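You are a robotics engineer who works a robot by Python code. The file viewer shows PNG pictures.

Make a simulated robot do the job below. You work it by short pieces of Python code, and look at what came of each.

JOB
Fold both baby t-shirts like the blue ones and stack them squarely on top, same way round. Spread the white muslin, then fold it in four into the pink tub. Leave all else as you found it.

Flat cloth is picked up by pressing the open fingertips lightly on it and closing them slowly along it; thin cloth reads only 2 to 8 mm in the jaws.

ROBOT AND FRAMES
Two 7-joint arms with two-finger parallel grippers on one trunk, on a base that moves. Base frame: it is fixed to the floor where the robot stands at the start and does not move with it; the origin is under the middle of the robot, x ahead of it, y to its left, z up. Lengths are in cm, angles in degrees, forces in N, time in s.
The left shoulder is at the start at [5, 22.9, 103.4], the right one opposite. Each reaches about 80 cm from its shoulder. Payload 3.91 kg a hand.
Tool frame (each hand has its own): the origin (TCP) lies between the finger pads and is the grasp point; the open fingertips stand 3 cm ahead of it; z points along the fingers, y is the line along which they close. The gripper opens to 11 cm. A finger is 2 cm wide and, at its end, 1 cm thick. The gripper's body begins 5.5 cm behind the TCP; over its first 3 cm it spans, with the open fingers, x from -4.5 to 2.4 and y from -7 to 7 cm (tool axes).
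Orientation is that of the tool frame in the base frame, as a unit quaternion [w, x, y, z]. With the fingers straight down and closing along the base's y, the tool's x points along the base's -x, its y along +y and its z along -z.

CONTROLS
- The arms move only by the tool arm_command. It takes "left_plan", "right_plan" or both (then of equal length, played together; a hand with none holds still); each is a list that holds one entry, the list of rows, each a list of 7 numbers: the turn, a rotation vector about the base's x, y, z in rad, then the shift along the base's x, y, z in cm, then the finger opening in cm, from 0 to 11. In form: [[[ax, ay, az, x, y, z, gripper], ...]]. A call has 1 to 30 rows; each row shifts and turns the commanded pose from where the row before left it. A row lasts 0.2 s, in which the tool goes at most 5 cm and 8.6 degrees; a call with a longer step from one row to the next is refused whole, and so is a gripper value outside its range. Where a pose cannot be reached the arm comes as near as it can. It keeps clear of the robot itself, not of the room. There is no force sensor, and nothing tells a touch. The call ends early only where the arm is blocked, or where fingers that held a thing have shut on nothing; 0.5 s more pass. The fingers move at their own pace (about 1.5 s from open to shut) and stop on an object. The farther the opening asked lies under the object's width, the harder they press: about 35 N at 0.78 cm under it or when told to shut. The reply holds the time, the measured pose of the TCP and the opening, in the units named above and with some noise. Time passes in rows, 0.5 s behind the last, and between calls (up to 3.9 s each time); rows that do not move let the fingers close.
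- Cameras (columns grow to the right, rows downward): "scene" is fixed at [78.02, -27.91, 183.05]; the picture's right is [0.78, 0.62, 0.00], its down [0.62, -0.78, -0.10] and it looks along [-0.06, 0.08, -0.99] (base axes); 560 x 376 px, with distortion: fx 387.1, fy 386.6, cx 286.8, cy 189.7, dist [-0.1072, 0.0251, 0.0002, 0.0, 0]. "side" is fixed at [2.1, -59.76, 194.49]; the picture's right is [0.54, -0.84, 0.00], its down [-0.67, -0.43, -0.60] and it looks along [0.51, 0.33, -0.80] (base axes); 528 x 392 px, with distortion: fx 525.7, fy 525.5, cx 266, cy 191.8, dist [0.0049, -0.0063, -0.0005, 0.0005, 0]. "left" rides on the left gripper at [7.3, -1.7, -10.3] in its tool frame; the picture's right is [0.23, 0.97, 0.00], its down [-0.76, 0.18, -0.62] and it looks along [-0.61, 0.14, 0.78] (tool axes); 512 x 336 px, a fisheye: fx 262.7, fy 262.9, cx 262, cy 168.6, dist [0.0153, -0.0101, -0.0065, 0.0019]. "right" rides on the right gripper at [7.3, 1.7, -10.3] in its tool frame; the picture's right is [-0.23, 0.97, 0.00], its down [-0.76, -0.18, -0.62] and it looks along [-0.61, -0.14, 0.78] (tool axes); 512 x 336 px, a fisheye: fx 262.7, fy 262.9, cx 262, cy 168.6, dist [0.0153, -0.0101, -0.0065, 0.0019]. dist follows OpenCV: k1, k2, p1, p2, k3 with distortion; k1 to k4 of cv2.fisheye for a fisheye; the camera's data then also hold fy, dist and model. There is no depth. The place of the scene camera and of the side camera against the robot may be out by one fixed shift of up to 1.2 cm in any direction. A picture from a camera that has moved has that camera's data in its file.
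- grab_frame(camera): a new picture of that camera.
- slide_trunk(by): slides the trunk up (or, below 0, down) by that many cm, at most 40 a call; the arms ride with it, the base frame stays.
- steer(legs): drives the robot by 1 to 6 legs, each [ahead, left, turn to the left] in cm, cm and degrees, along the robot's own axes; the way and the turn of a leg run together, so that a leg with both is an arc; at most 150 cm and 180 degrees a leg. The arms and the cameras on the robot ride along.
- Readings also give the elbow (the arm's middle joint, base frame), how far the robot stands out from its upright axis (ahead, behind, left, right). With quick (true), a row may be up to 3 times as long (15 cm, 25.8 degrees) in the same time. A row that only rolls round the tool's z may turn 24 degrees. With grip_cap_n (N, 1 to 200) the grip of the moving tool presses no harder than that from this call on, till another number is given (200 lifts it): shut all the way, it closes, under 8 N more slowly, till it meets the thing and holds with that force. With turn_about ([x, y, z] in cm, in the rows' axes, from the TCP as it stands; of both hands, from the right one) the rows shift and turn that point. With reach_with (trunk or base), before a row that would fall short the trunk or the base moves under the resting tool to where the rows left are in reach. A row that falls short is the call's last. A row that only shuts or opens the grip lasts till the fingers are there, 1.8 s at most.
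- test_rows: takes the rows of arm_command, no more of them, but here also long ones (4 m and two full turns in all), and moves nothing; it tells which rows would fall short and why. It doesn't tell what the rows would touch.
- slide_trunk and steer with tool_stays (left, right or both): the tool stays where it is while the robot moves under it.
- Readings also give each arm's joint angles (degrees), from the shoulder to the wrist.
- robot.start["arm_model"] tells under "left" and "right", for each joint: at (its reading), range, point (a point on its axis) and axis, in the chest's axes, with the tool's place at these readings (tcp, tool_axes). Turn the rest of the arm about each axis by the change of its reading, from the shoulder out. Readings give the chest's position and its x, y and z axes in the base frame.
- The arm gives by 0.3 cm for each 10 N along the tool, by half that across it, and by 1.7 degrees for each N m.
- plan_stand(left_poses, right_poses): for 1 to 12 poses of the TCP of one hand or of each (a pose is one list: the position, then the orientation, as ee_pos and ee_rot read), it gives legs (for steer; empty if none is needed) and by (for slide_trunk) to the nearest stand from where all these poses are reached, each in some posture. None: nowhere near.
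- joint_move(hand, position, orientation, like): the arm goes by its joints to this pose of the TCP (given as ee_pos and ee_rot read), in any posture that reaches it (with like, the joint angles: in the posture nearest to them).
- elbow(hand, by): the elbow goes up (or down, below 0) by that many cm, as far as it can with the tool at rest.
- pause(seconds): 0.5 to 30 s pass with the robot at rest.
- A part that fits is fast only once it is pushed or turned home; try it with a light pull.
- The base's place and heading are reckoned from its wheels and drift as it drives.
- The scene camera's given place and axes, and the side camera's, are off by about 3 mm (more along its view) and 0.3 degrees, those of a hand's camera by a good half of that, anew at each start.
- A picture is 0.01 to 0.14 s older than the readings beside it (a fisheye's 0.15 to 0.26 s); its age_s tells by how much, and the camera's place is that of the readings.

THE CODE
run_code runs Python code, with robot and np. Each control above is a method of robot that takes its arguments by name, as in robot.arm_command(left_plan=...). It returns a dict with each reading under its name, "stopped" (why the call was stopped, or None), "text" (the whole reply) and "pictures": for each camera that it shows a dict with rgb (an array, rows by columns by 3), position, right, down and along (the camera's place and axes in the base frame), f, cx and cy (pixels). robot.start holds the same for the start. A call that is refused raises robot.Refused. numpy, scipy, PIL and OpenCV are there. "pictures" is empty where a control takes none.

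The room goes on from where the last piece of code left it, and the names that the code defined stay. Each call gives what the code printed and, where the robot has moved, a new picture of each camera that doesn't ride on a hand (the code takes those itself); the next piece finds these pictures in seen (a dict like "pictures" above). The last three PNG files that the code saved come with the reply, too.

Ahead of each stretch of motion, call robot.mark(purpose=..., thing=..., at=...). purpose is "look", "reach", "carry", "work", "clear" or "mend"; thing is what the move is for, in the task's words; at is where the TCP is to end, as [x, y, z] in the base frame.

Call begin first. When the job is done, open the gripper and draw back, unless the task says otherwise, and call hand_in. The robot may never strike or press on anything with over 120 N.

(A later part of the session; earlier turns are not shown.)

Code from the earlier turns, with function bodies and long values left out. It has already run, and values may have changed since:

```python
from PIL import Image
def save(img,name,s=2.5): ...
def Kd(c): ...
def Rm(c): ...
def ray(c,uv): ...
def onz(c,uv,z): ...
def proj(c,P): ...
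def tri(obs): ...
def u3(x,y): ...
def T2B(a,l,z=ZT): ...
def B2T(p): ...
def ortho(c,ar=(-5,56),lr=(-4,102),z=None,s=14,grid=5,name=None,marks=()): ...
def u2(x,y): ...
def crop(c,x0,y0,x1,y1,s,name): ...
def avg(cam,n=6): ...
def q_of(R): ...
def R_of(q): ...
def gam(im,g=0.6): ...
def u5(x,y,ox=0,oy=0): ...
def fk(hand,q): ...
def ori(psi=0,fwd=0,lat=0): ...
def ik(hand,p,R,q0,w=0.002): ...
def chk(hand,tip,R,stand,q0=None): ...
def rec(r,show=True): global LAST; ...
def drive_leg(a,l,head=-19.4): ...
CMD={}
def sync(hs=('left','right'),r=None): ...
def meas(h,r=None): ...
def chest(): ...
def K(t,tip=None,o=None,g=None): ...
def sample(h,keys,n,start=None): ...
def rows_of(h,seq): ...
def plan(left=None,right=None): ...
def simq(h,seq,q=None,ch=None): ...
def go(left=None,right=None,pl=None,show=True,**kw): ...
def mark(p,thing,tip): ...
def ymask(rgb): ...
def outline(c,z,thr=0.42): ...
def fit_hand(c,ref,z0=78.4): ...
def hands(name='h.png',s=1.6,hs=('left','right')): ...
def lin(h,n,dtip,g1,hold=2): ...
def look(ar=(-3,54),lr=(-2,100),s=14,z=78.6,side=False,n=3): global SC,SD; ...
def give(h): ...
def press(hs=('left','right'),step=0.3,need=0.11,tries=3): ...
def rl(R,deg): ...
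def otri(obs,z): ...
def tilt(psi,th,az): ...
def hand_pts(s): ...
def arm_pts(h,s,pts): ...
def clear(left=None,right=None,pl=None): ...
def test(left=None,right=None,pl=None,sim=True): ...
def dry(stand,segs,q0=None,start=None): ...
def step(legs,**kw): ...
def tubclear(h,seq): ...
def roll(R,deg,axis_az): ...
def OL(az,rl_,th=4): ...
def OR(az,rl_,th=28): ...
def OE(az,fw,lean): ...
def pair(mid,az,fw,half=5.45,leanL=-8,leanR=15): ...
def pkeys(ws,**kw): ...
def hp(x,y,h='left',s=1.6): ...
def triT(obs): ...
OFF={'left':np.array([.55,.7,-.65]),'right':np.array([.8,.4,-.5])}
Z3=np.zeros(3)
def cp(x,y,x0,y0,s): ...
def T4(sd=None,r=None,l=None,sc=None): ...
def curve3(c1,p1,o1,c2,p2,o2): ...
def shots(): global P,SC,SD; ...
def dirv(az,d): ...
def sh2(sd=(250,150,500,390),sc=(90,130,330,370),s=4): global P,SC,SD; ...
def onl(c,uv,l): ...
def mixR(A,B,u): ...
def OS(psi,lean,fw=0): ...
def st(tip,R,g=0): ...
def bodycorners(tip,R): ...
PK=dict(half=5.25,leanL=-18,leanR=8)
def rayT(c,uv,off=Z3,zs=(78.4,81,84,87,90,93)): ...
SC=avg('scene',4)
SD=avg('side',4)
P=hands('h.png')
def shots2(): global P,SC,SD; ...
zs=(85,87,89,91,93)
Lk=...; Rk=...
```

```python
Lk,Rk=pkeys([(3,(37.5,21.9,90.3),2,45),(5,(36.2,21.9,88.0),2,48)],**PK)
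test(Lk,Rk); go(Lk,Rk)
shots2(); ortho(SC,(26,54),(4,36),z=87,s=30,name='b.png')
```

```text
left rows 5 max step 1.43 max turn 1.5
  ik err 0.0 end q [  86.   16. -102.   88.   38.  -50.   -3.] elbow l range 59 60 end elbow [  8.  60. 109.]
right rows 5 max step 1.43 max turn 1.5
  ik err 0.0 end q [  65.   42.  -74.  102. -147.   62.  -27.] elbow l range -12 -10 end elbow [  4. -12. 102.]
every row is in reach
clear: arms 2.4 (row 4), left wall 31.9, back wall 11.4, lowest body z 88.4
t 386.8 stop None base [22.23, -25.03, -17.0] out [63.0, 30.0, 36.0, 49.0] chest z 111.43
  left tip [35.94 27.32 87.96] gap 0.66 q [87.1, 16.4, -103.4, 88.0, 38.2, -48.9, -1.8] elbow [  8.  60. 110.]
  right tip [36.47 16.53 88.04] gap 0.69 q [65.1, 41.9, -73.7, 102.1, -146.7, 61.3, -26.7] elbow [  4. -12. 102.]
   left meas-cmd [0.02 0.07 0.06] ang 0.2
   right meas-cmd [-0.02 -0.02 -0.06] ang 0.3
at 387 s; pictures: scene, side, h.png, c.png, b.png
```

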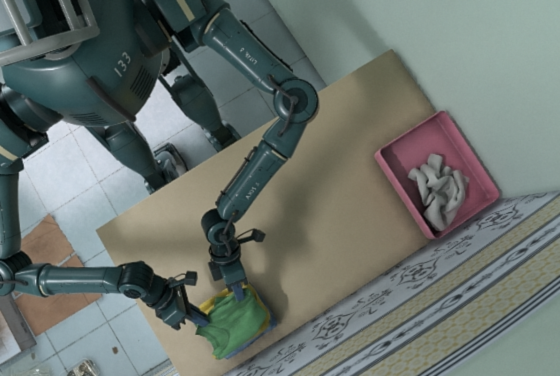

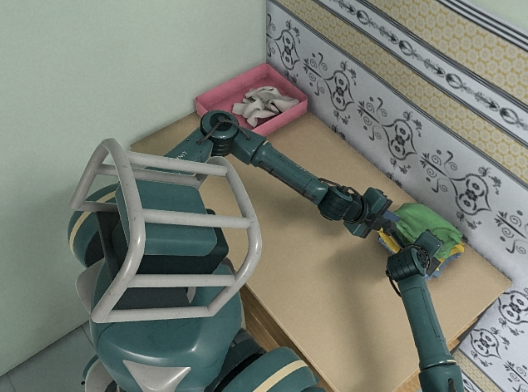

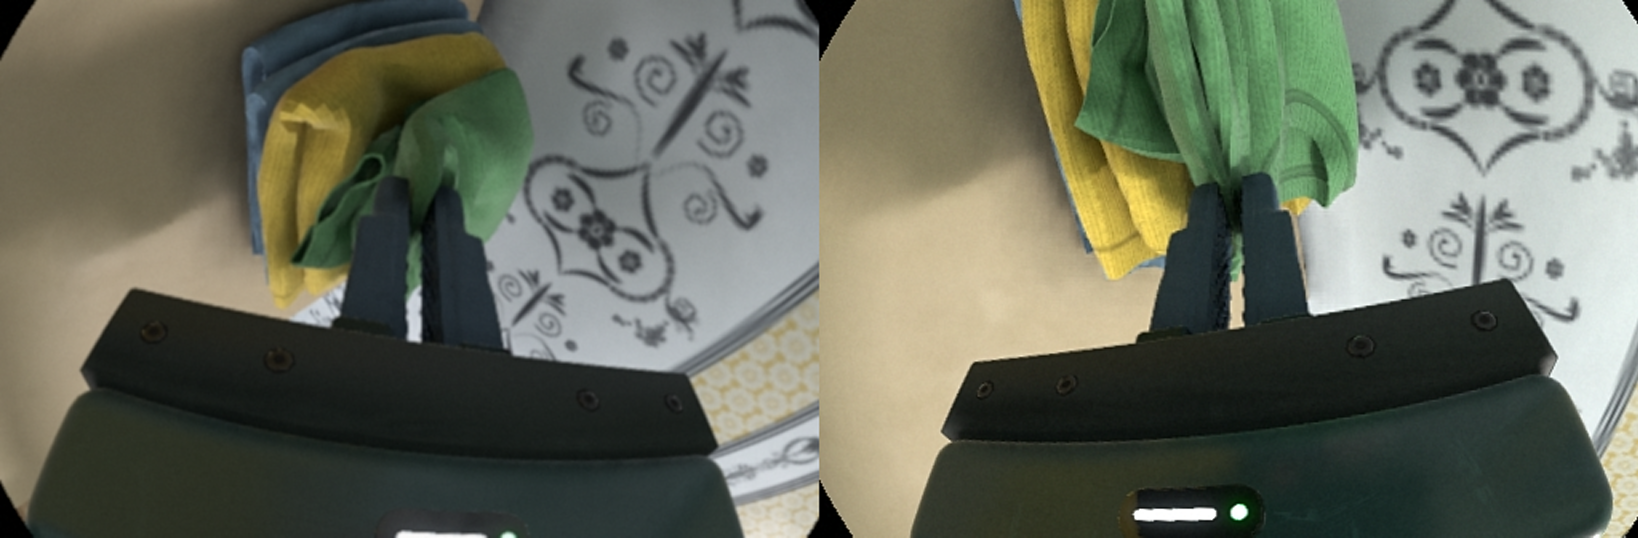

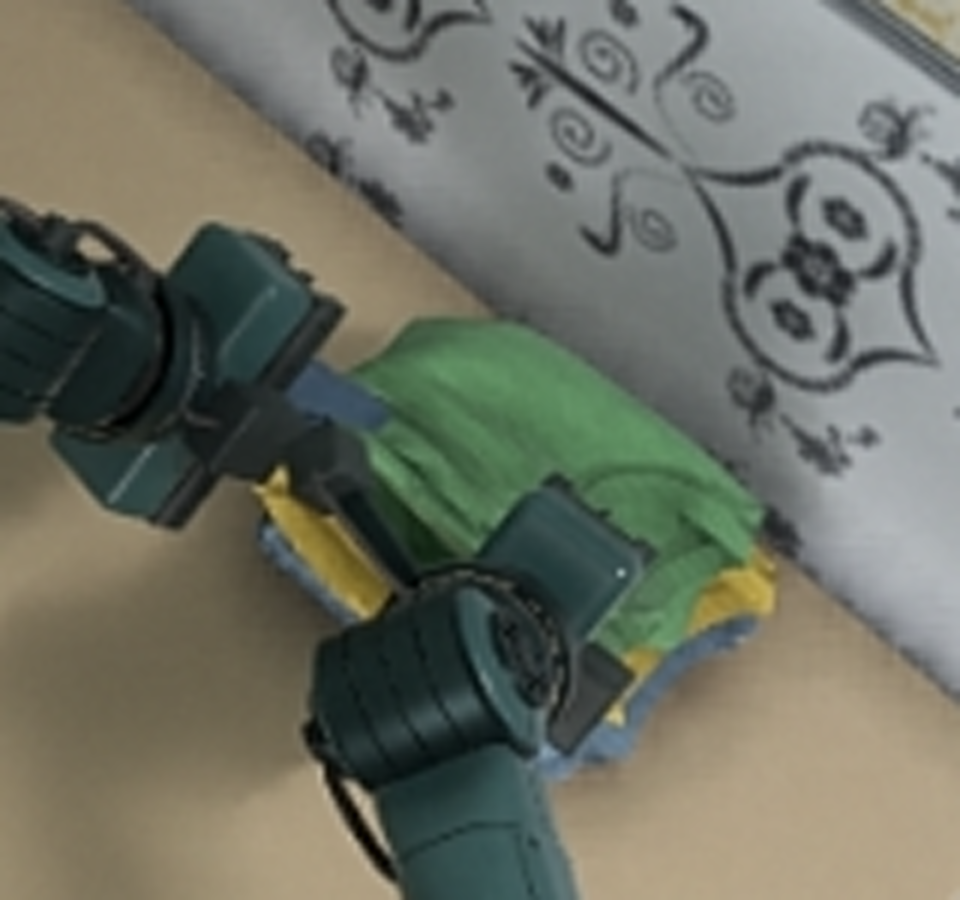

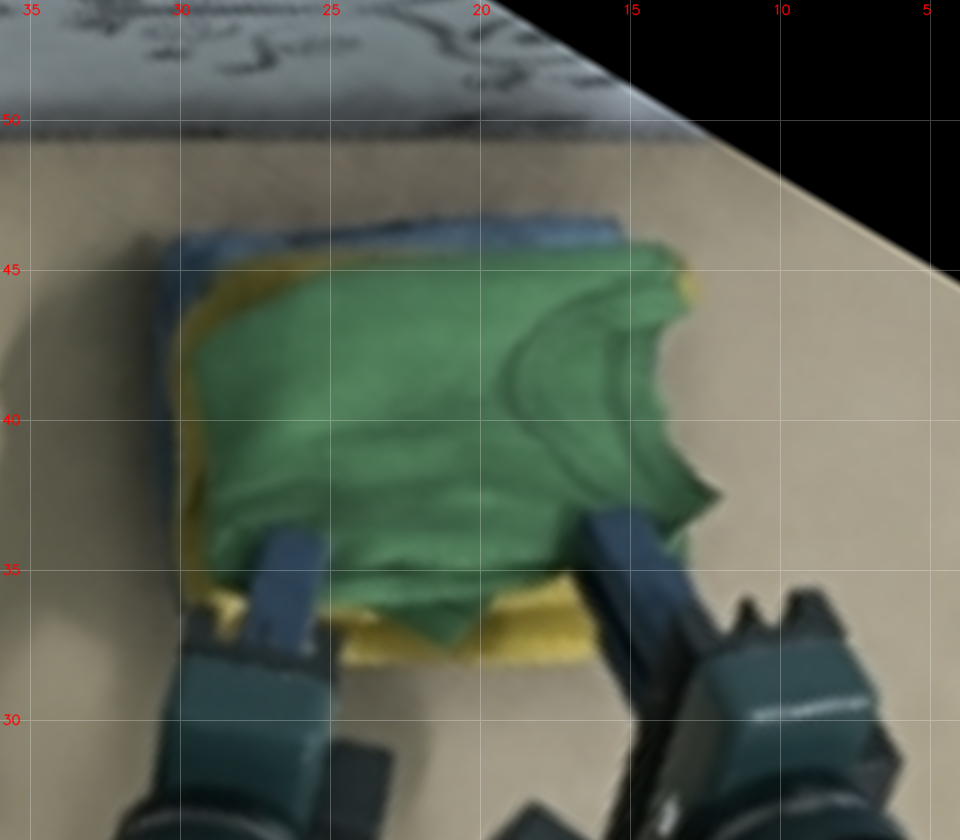

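```python
mark('clear','green t-shirt',(27,22,95))
Lk,Rk=pkeys([(4,(35.9,21.9,88.0),2,48,3.2),(6,(33.2,21.9,89.0),2,48,3.4),(9,(27.5,22.5,93.5),2,42,3.4)],**PK)
test(Lk,Rk); go(Lk,Rk)
shots2(); ortho(SC,(26,54),(4,36),z=87,s=30,name='b.png')
```

```text
left rows 9 max step 2.88 max turn 2.0
  ik err 0.0 end q [ 94.  23. -99. 108.  48. -62.   2.] elbow l range 60 63 end elbow [  7.  63. 113.]
right rows 9 max step 2.88 max turn 2.0
  ik err 0.0 end q [  70.   47.  -70.  120. -136.   79.  -22.] elbow l range -14 -12 end elbow [  3. -14. 104.]
every row is in reach
clear: arms 2.4 (row 0), left wall 28.8, back wall 13.6, lowest body z 88.4
t 389.6 stop None base [22.23, -25.03, -17.0] out [55.0, 30.0, 39.0, 51.0] chest z 111.5
  left tip [27.21 27.93 93.48] gap 3.48 q [94.6, 22.9, -99.5, 108.4, 48.5, -61.8, 1.7] elbow [  7.  63. 114.]
  right tip [27.77 17.15 93.58] gap 3.5 q [69.5, 46.4, -69.8, 120.5, -136.1, 78.9, -22.2] elbow [  3. -14. 104.]
   left meas-cmd [-0.01  0.08  0.08] ang 0.1
   right meas-cmd [-0.01 -0.01 -0.02] ang 0.3
at 390 s; pictures: scene, side, h.png, c.png, b.png
```

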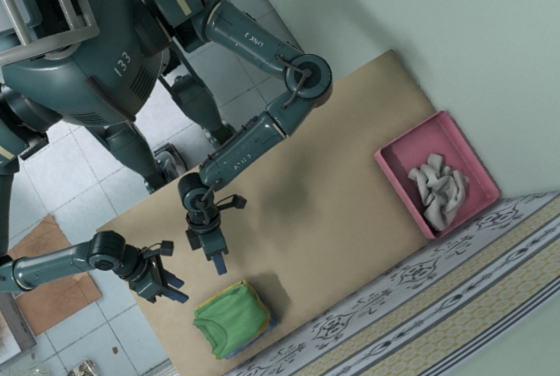

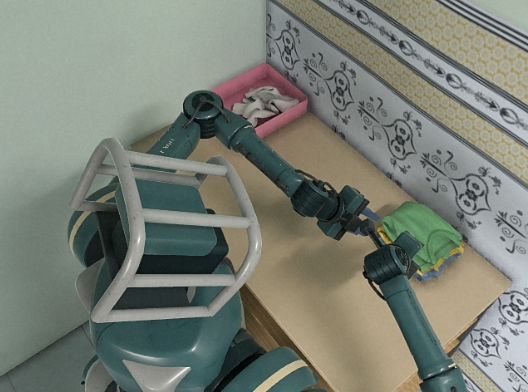

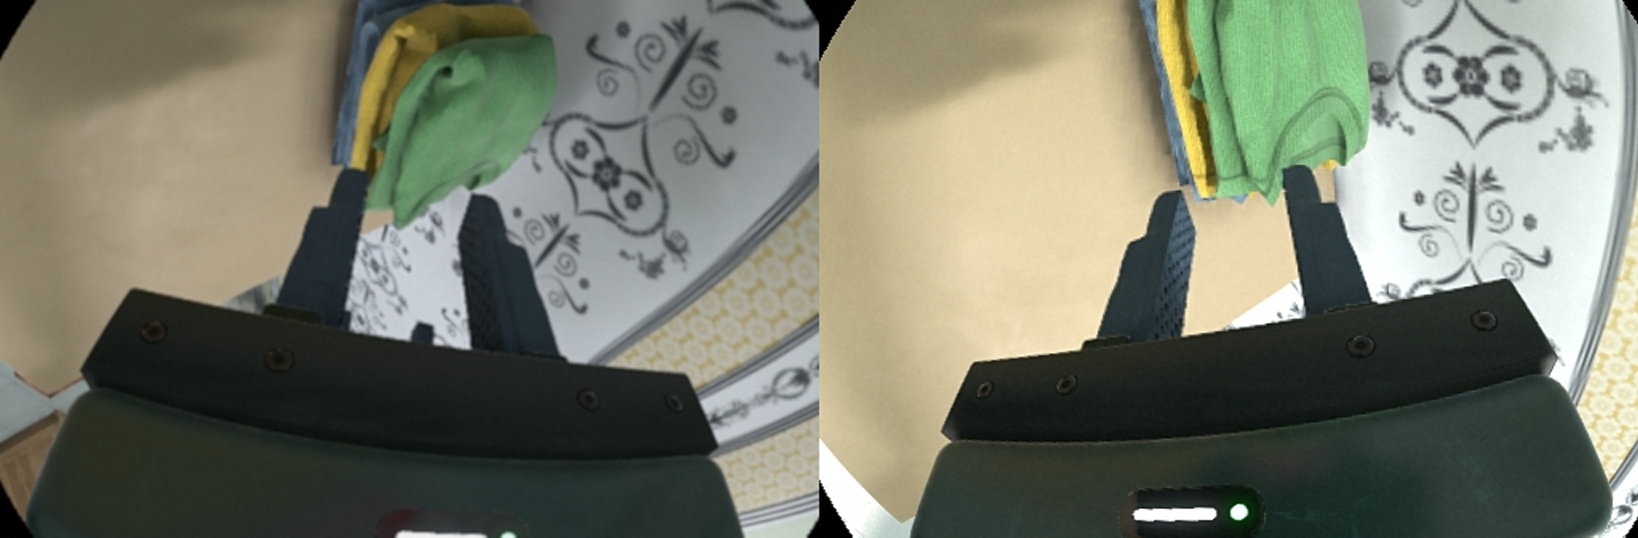

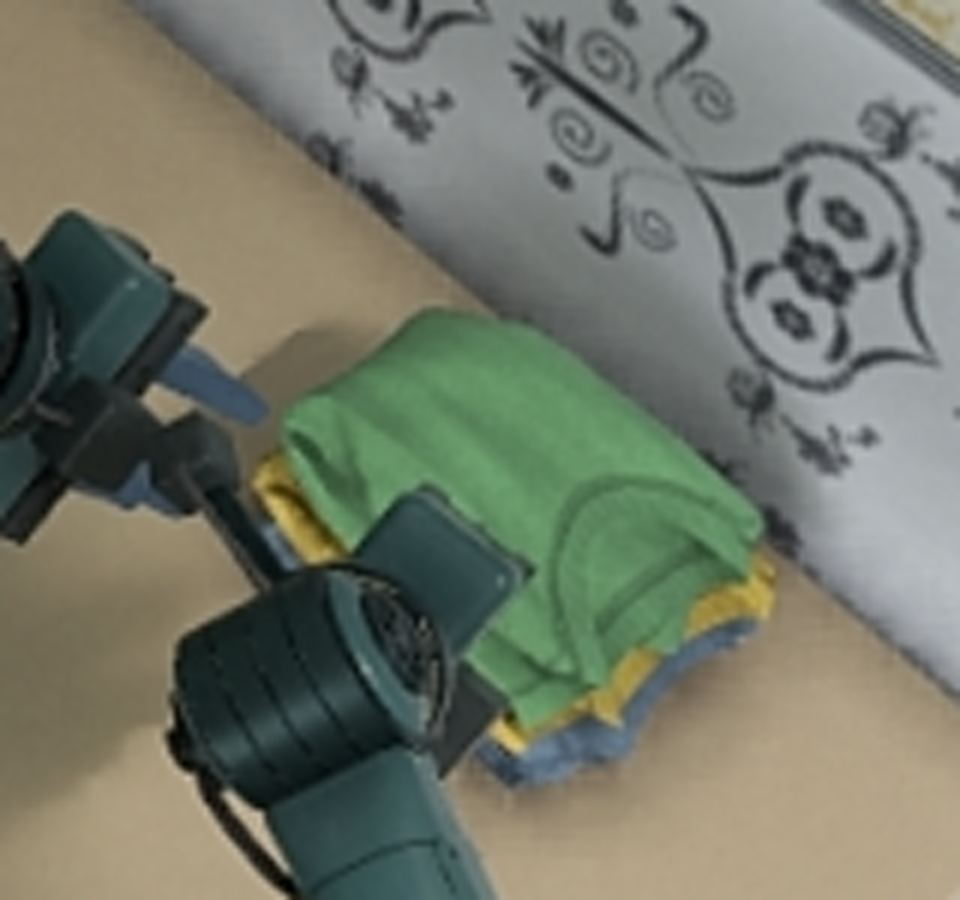

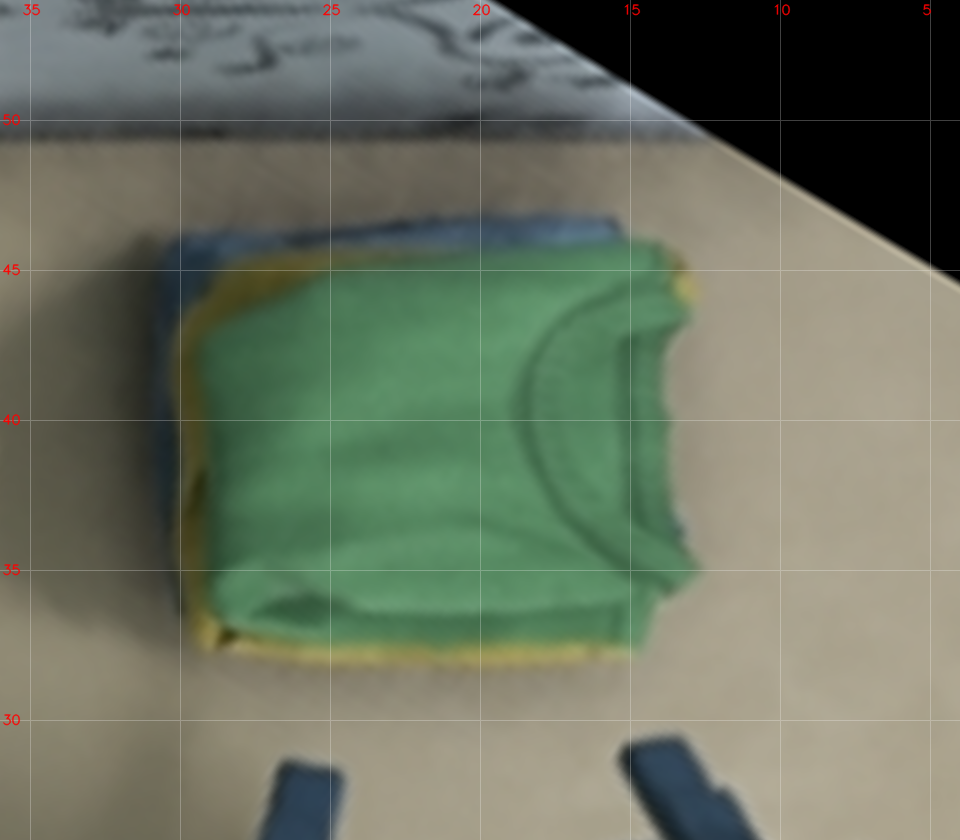

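```python
SC=avg('scene',10); SD=avg('side',10)
ortho(SD,(26,54),(4,36),z=87,s=30,name='a.png')
Image.fromarray(gam(crop(SC,370,105,510,245,7,'b.png'),0.8)).save('b.png')
Image.fromarray(gam(crop(SD,190,55,315,155,8,'c.png'),0.8)).save('c.png')
```

```text
at 390 s; pictures: a.png, b.png, c.png
```

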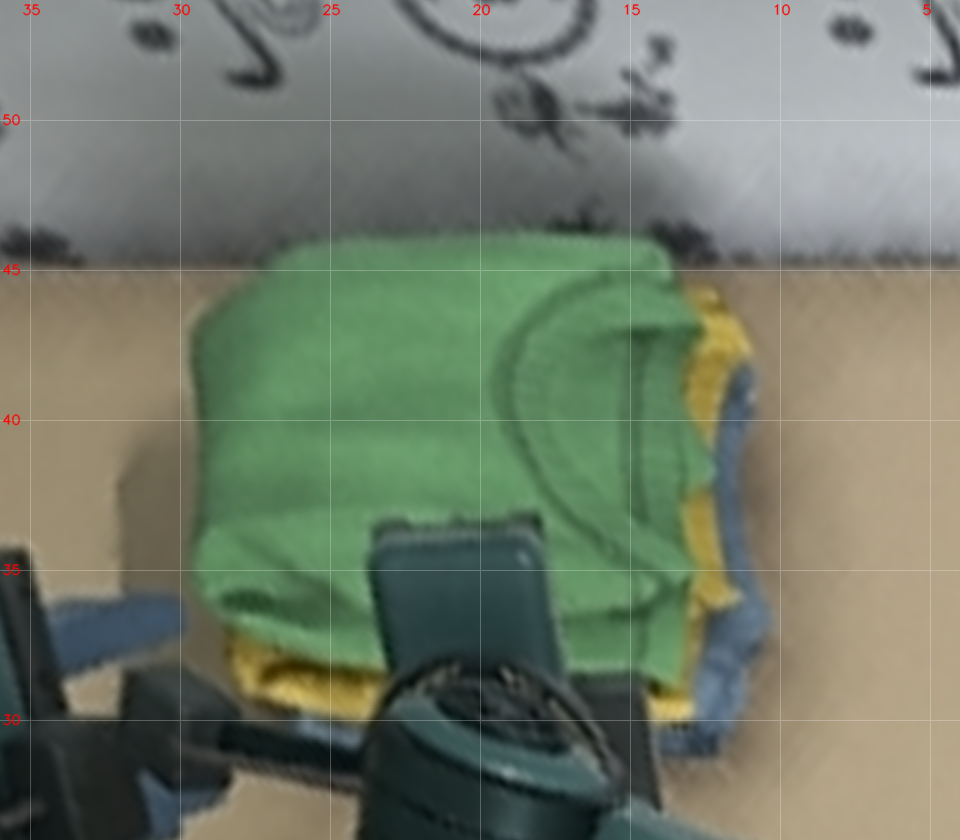

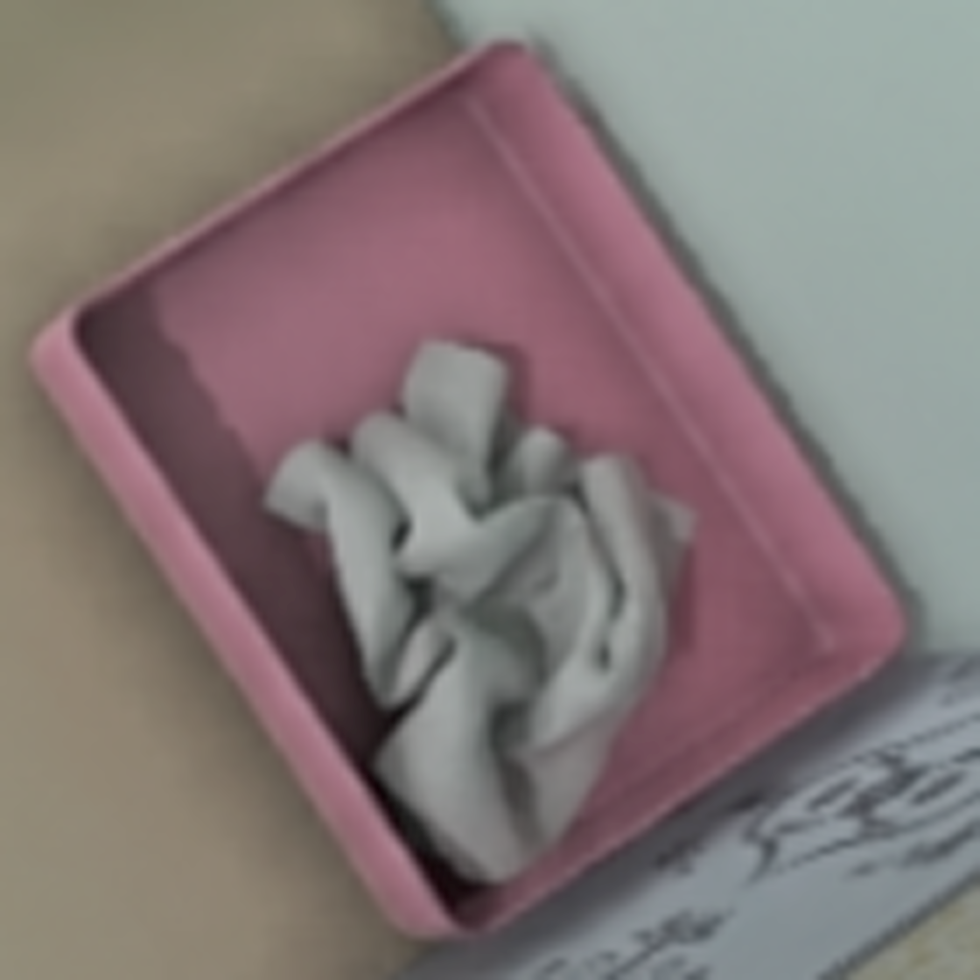

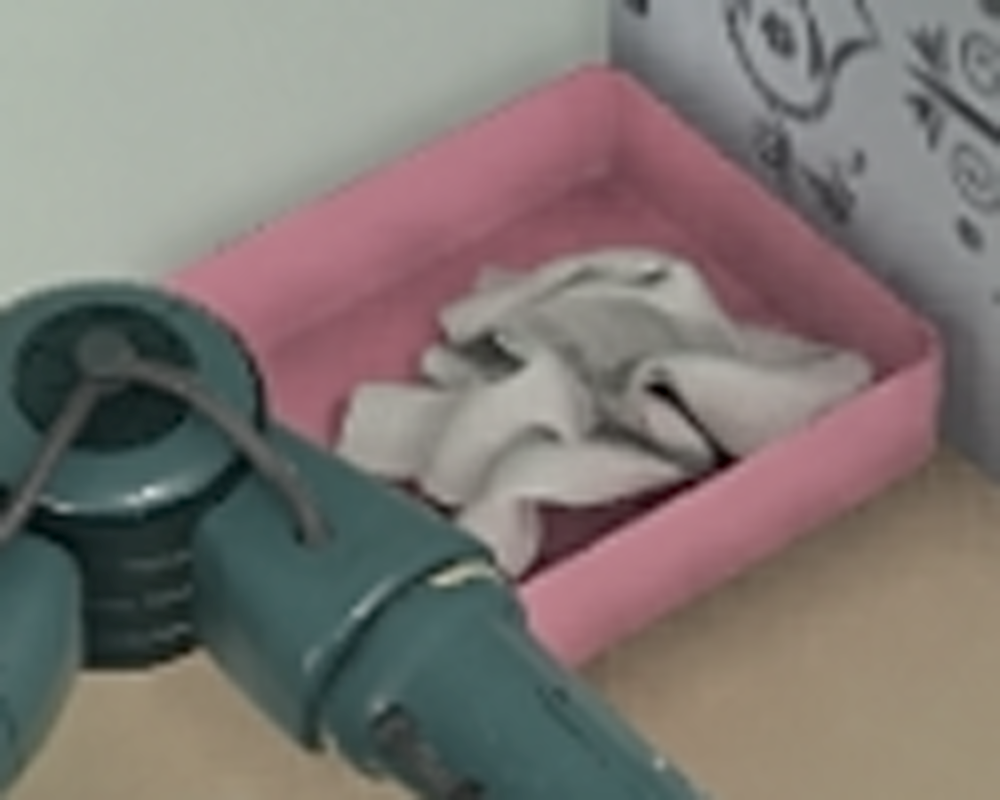

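```python
mark('reach','white muslin',(36,85,84))
r=step([[0.6,14.3,0]])
print({h:meas(h)[0].round(2) for h in CMD}, chest()[0])
SC=avg('scene',10); SD=avg('side',10)
Image.fromarray(gam(ortho(SC,(20,54),(70,102),z=80.5,s=30),0.8)).save('a.png')
Image.fromarray(gam(ortho(SD,(20,54),(70,102),z=80.5,s=30),0.8)).save('b.png')
```

```text
t 391.6 stop None base [26.71, -12.13, -16.8] out [55.0, 30.0, 39.0, 51.0] chest z 111.5
  left tip [27.13 41.83 93.44] gap 3.48 q [94.5, 22.9, -99.6, 108.3, 48.4, -61.7, 1.7] elbow [  7.  77. 114.]
  right tip [27.71 31.02 93.54] gap 3.5 q [69.5, 46.4, -69.8, 120.5, -136.2, 78.9, -22.1] elbow [  3.  -0. 104.]
stand [-25.9  42.5] heading -16.8
{'left': array([27.13, 41.83, 93.44]), 'right': array([27.71, 31.02, 93.54])} [-25.68393151  42.58675923 111.5       ]
at 392 s; pictures: scene, side, a.png, b.png
```

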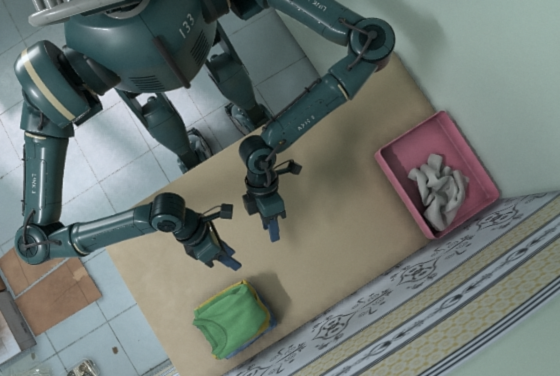

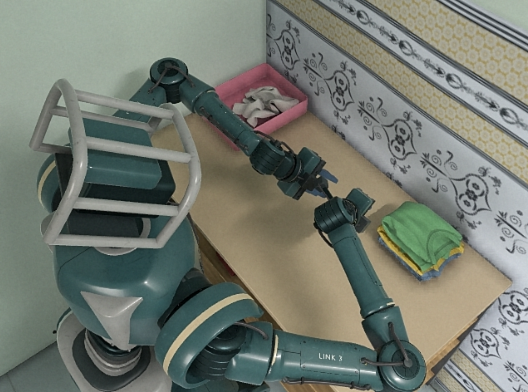

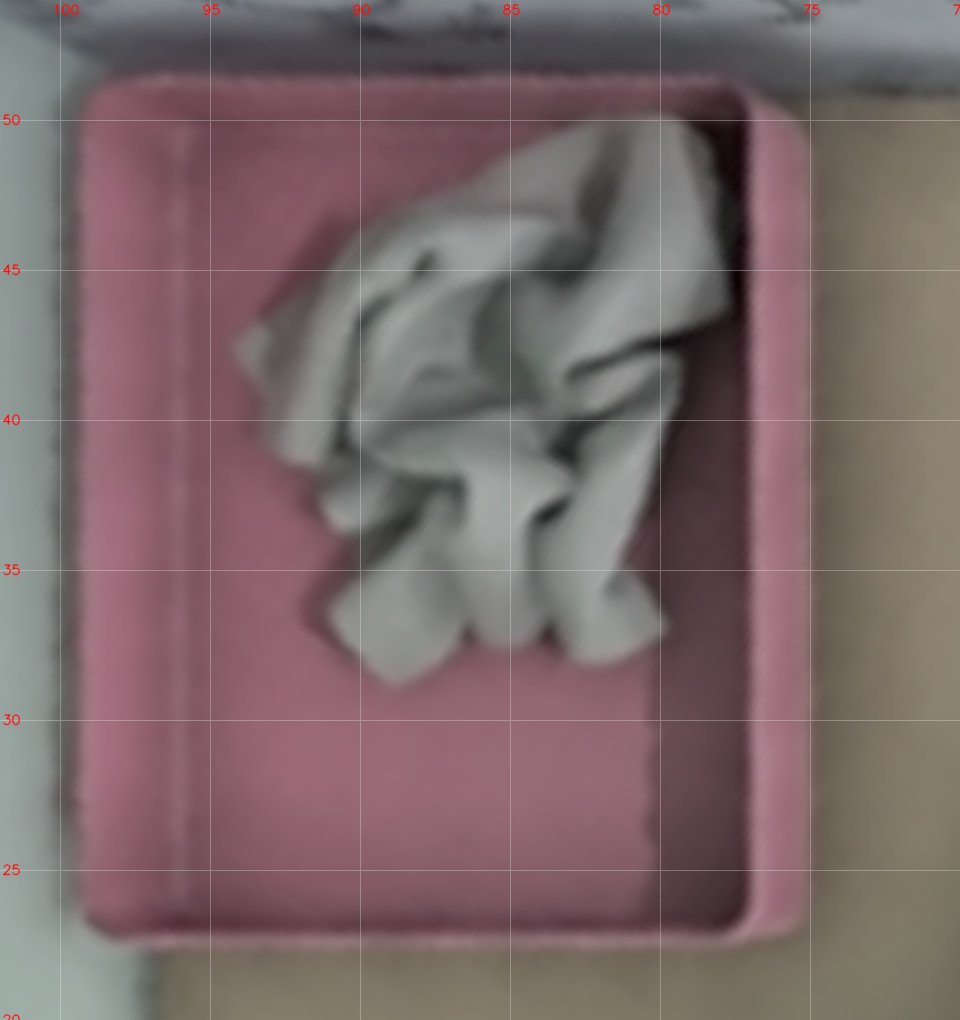

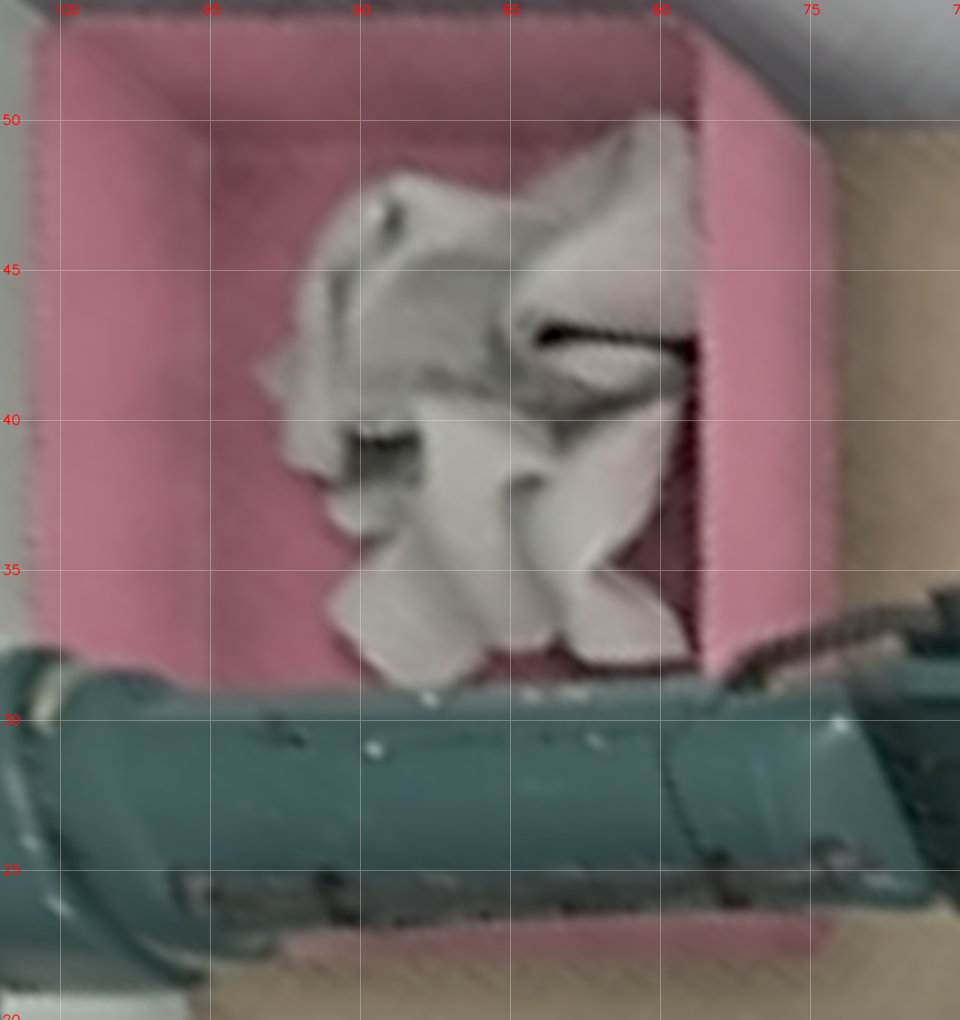

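```python
Rh=ori(-150,14,6)
Lk=[K(6,(29,62,96),mixR(CMD['left']['R'],Rh,0.55),3.0),K(12,(33,80,94),Rh,3.0)]
test(Lk,None); print(tubclear('left',plan(Lk,None)['left']))
```

```text
left rows 12 max step 3.6 max turn 6.3
  ik err 0.0 end q [ 104.   47. -106.   74.   89.  -77. -125.] elbow l range 80 88 end elbow [ -1.  88. 116.]
every row is in reach
clear: arms 5.5 (row 0), left wall 3.7, back wall 14.1, lowest body z 95.3
8.3
at 392 s; pictures: scene, side
```

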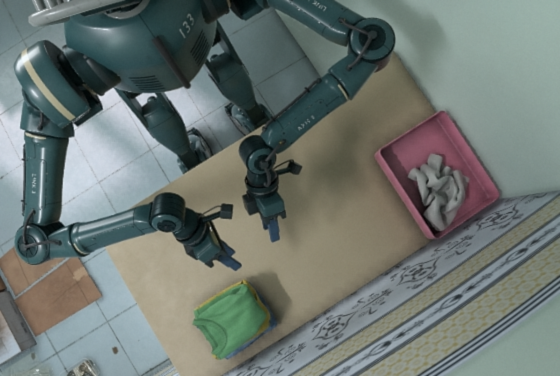

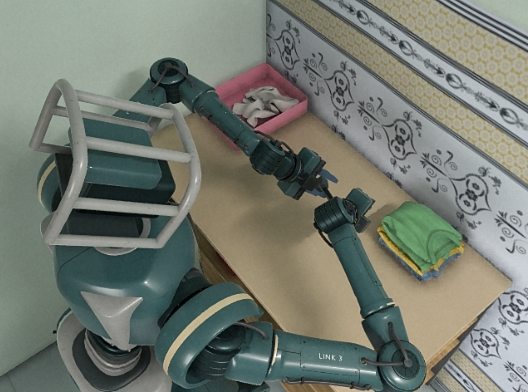

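```python
Rh=ori(-150,9,3)
Lk=[K(6,(32,61,96),mixR(CMD['left']['R'],Rh,0.58),3.0),K(12,(34.5,80.5,94),Rh,3.0)]
test(Lk,None); go(Lk,None)
PL=avg('left',4); crop(PL,0,0,512,260,2.4,'a.png')
```

```text
left rows 12 max step 3.48 max turn 6.6
  ik err 0.0 end q [ 100.   41. -102.   60.   94.  -82. -134.] elbow l range 80 86 end elbow [  2.  86. 116.]
every row is in reach
clear: arms 5.5 (row 0), left wall 6.2, back wall 11.3, lowest body z 95.3
t 394.5 stop None base [26.72, -12.1, -16.8] out [68.0, 30.0, 48.0, 51.0] chest z 111.51
  left tip [34.42 80.58 93.96] gap 3.18 q [101.6, 40.9, -104.2, 60.4, 95.8, -80.8, -134.1] elbow [  2.  86. 116.]
  right tip [27.7  31.1  93.56] gap 3.5 q [69.5, 46.4, -69.8, 120.5, -136.2, 78.9, -22.1] elbow [  3.  -0. 104.]
   left meas-cmd [-0.08  0.08 -0.04] ang 0.4
at 394 s; pictures: scene, side, a.png
```

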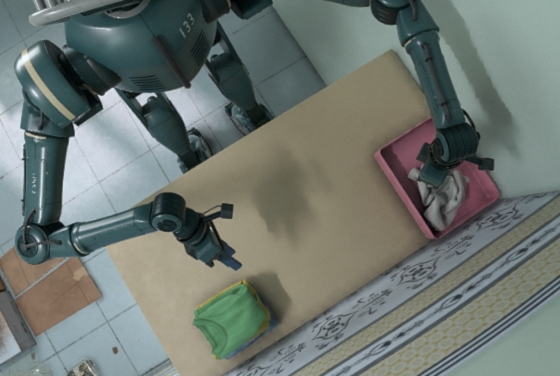

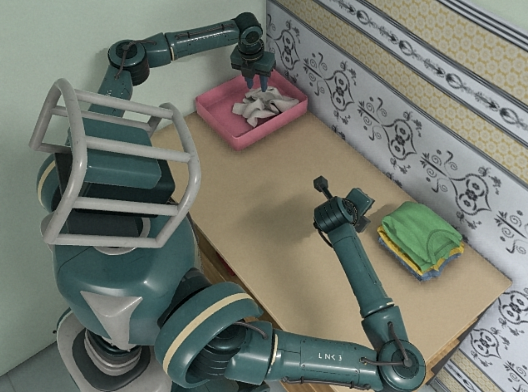

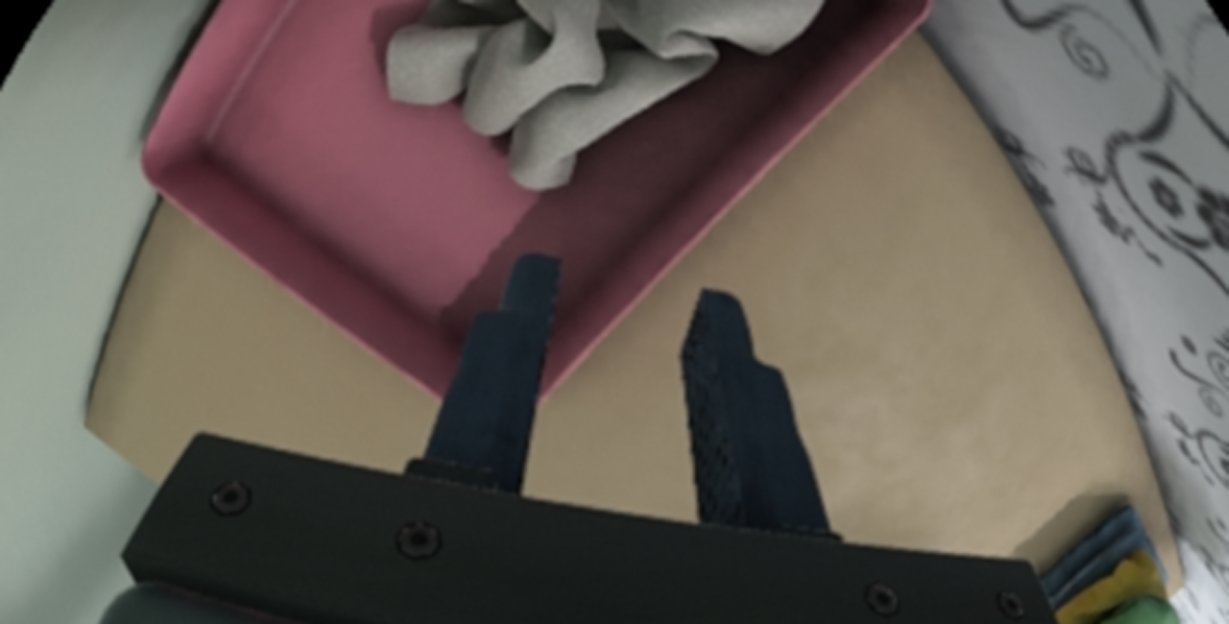

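```python
PL=avg('left',8); SD2=avg('side',12)
Image.fromarray(gam(crop(PL,150,0,360,100,6,'a.png'),0.75)).save('a.png')
Image.fromarray(gam(ortho(PL,(20,54),(70,102),z=79.8,s=30),0.8)).save('b.png')
im=crop(SD2,225,78,305,135,14,'c.png').astype(float); im=np.clip((im-70)/(200-70),0,1)*255; Image.fromarray(im.astype(np.uint8)).save('c.png')
```

```text
at 394 s; pictures: a.png, b.png, c.png
```

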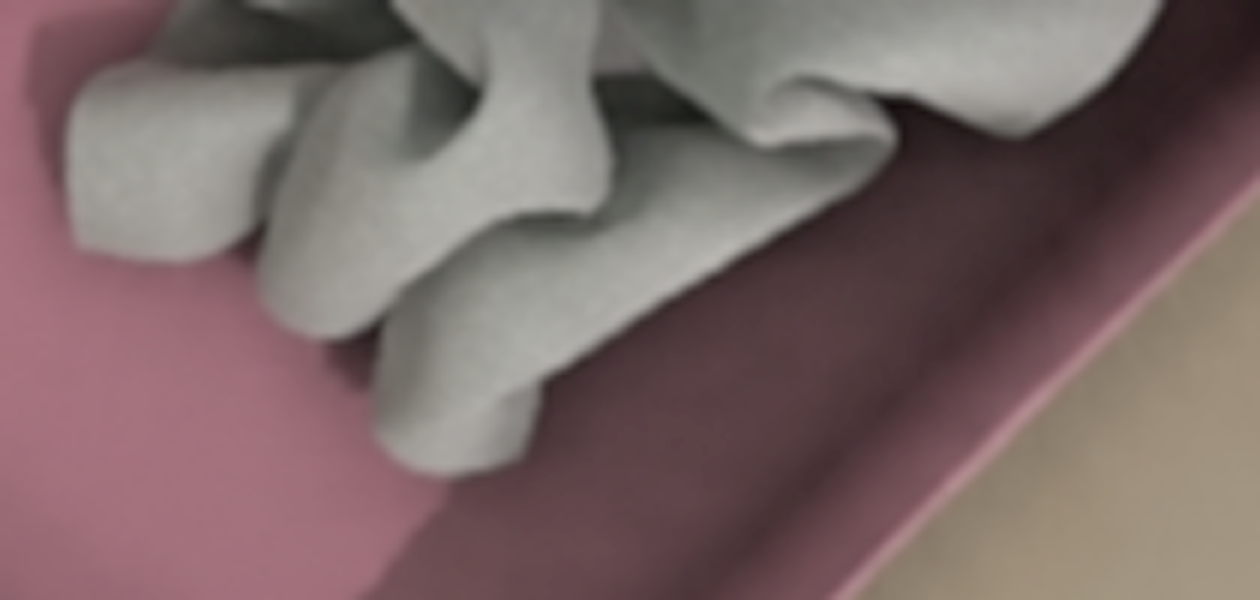

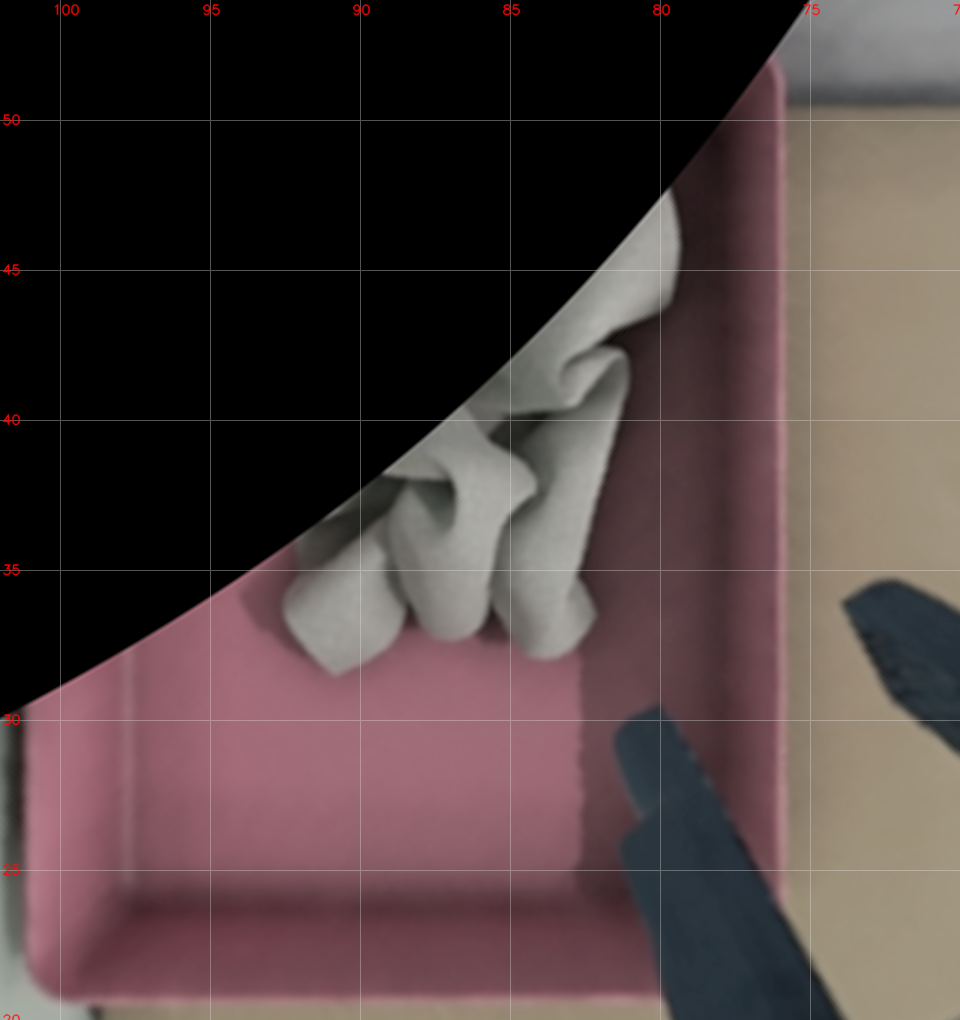

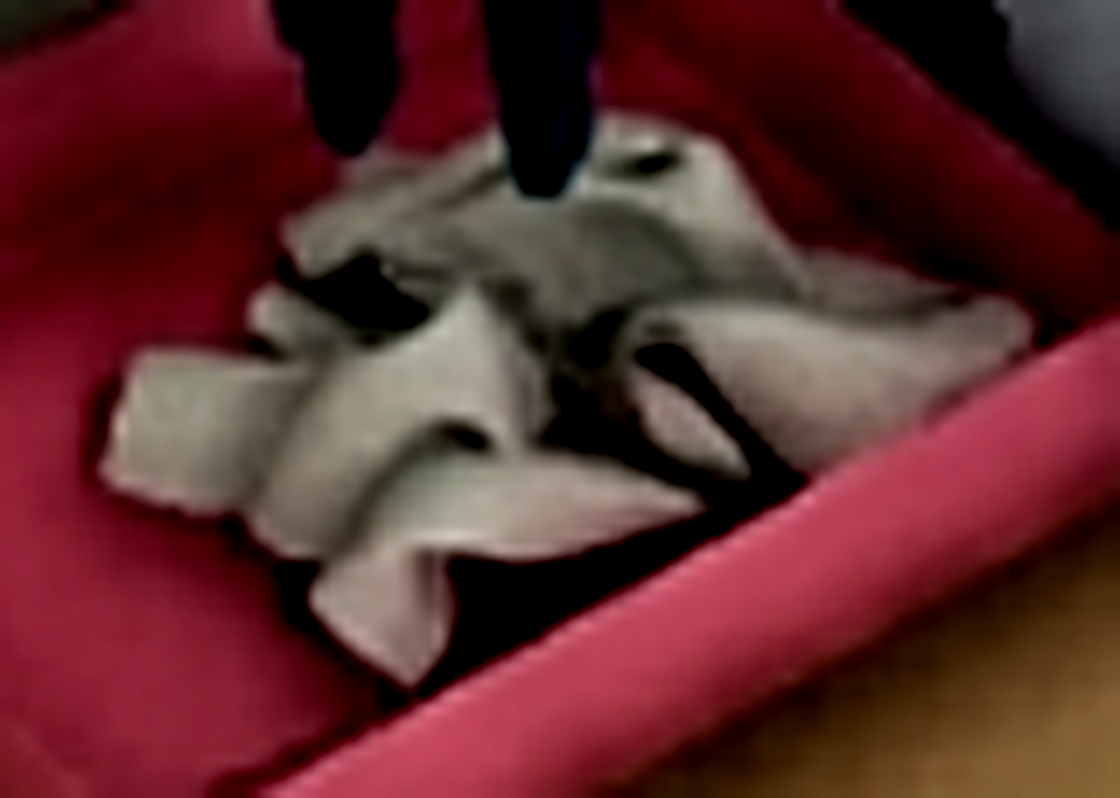

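```python
Rm=ori(-165,5,0)
mark('reach','white muslin, corner',(33.3,82.7,78))
Lk=[K(5,(33.3,82.7,84.5),Rm,3.2)]
test(Lk,None); go(Lk,None)
PL2=avg('left',4); Image.fromarray(gam(crop(PL2,100,0,400,200,4,'a.png'),0.75)).save('a.png')
Image.fromarray(gam(ortho(PL2,(24,44),(74,96),z=78.3,s=40,grid=2),0.8)).save('b.png')
```

```text
left rows 5 max step 2.43 max turn 3.1
  ik err 0.0 end q [  91.   41. -104.   55.   98.  -75. -155.] elbow l range 86 86 end elbow [  2.  86. 112.]
every row is in reach
clear: arms 35.9 (row 0), left wall 6.0, back wall 10.3, lowest body z 92.5
t 396.1 stop None base [26.72, -12.1, -16.8] out [69.0, 30.0, 48.0, 51.0] chest z 111.5
  left tip [33.31 82.78 84.5 ] gap 3.18 q [91.3, 41.0, -104.6, 54.1, 98.2, -74.8, -155.2] elbow [  2.  86. 112.]
  right tip [27.7  31.08 93.57] gap 3.5 q [69.5, 46.5, -69.8, 120.5, -136.2, 78.9, -22.1] elbow [  3.  -0. 104.]
   left meas-cmd [0.01 0.08 0.  ] ang 0.2
Traceback (most recent call last):
  File "code195", line 6, in <module>
    Image.fromarray(gam(ortho(PL2,(24,44),(74,96),z=78.3,s=40,grid=2),0.8)).save('b.png')
                        ~~~~~^^^^^^^^^^^^^^^^^^^^^^^^^^^^^^^^^^^^^^^^
  File "code4", line 11, in ortho
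    uv=proj(c,P.reshape(-1,3)).reshape(H,W,2).astype(np.float32)
       ~~~~^^^^^^^^^^^^^^^^^^^
  File "code2", line 14, in proj
    K,d=Kd(c); P=np.array(P,float).reshape(-1,3); Q=(P-np.array(c['position']))@Rm(c).T
                                                                                ~~^^^
TypeError: 'numpy.ndarray' object is not callable
at 396 s; pictures: scene, side, a.png
```

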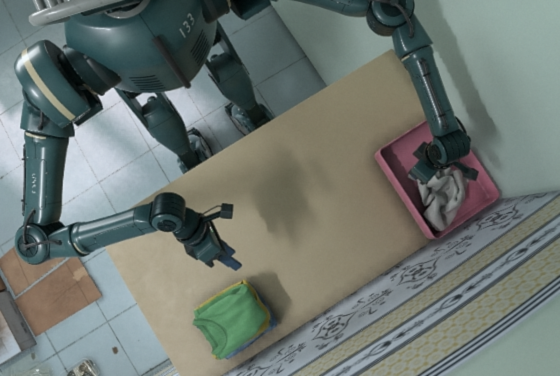

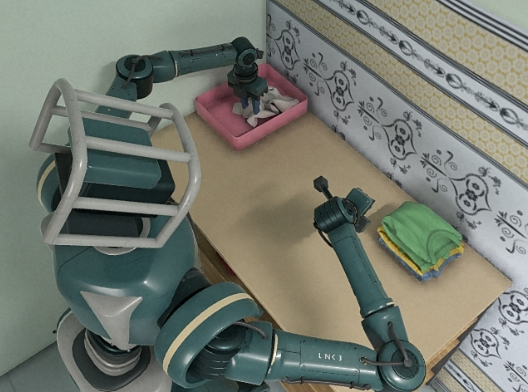

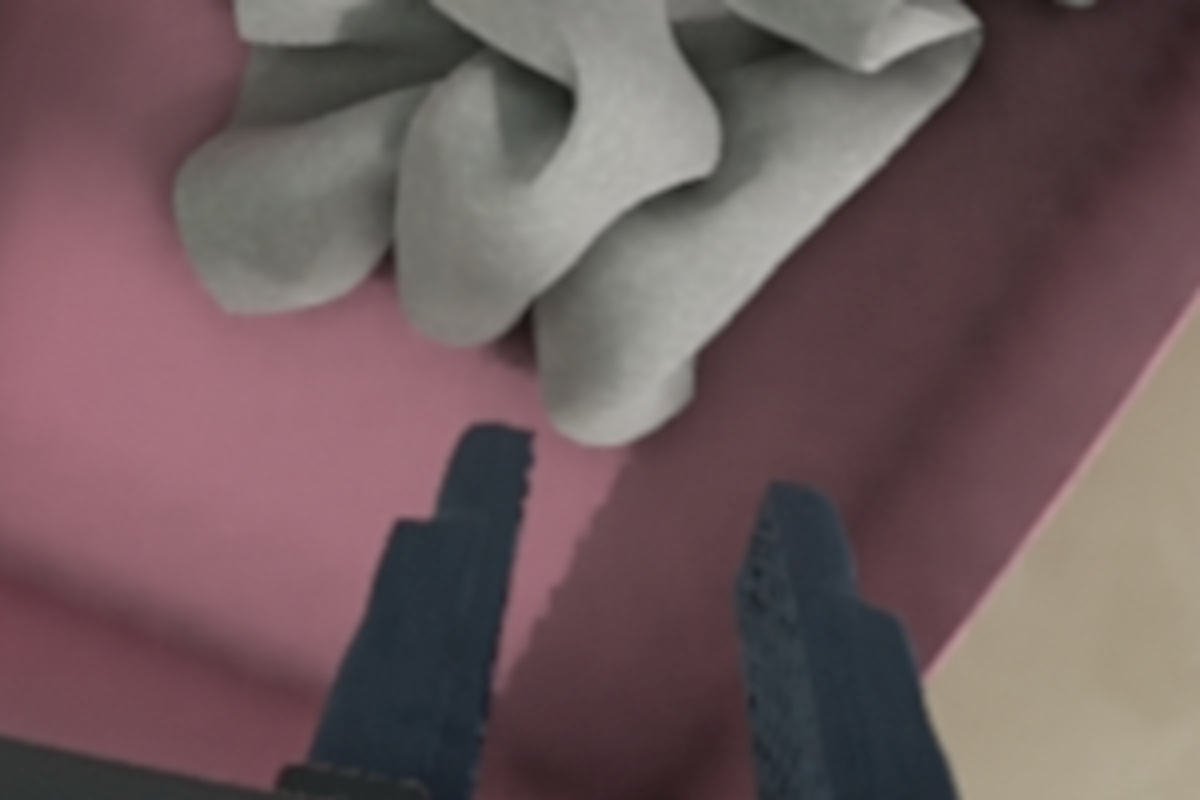

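```python
RMU=Rm
def Rm(c): return np.array([c['right'],c['down'],c['along']],float)
Image.fromarray(gam(ortho(PL2,(24,44),(74,96),z=78.3,s=40,grid=2),0.8)).save('b.png')
print(triT([(PL2,cp(692,398,100,0,4),Z3),(PL,cp(527,452,150,0,6),Z3)]))
print(triT([(PL2,cp(605,446,100,0,4),Z3),(PL,cp(445,475,150,0,6),Z3)]))
print(triT([(PL2,cp(226,310,100,0,4),Z3),(PL,cp(75,245,150,0,6),Z3)]))
```

```text
(array([33.9, 82.1, 80.9]), [0.1, 0.1])
(array([32.7, 83.1, 81.5]), [0.03, 0.03])
(array([31.4, 90.7, 79.6]), [0.24, 0.24])
at 396 s; pictures: b.png
```

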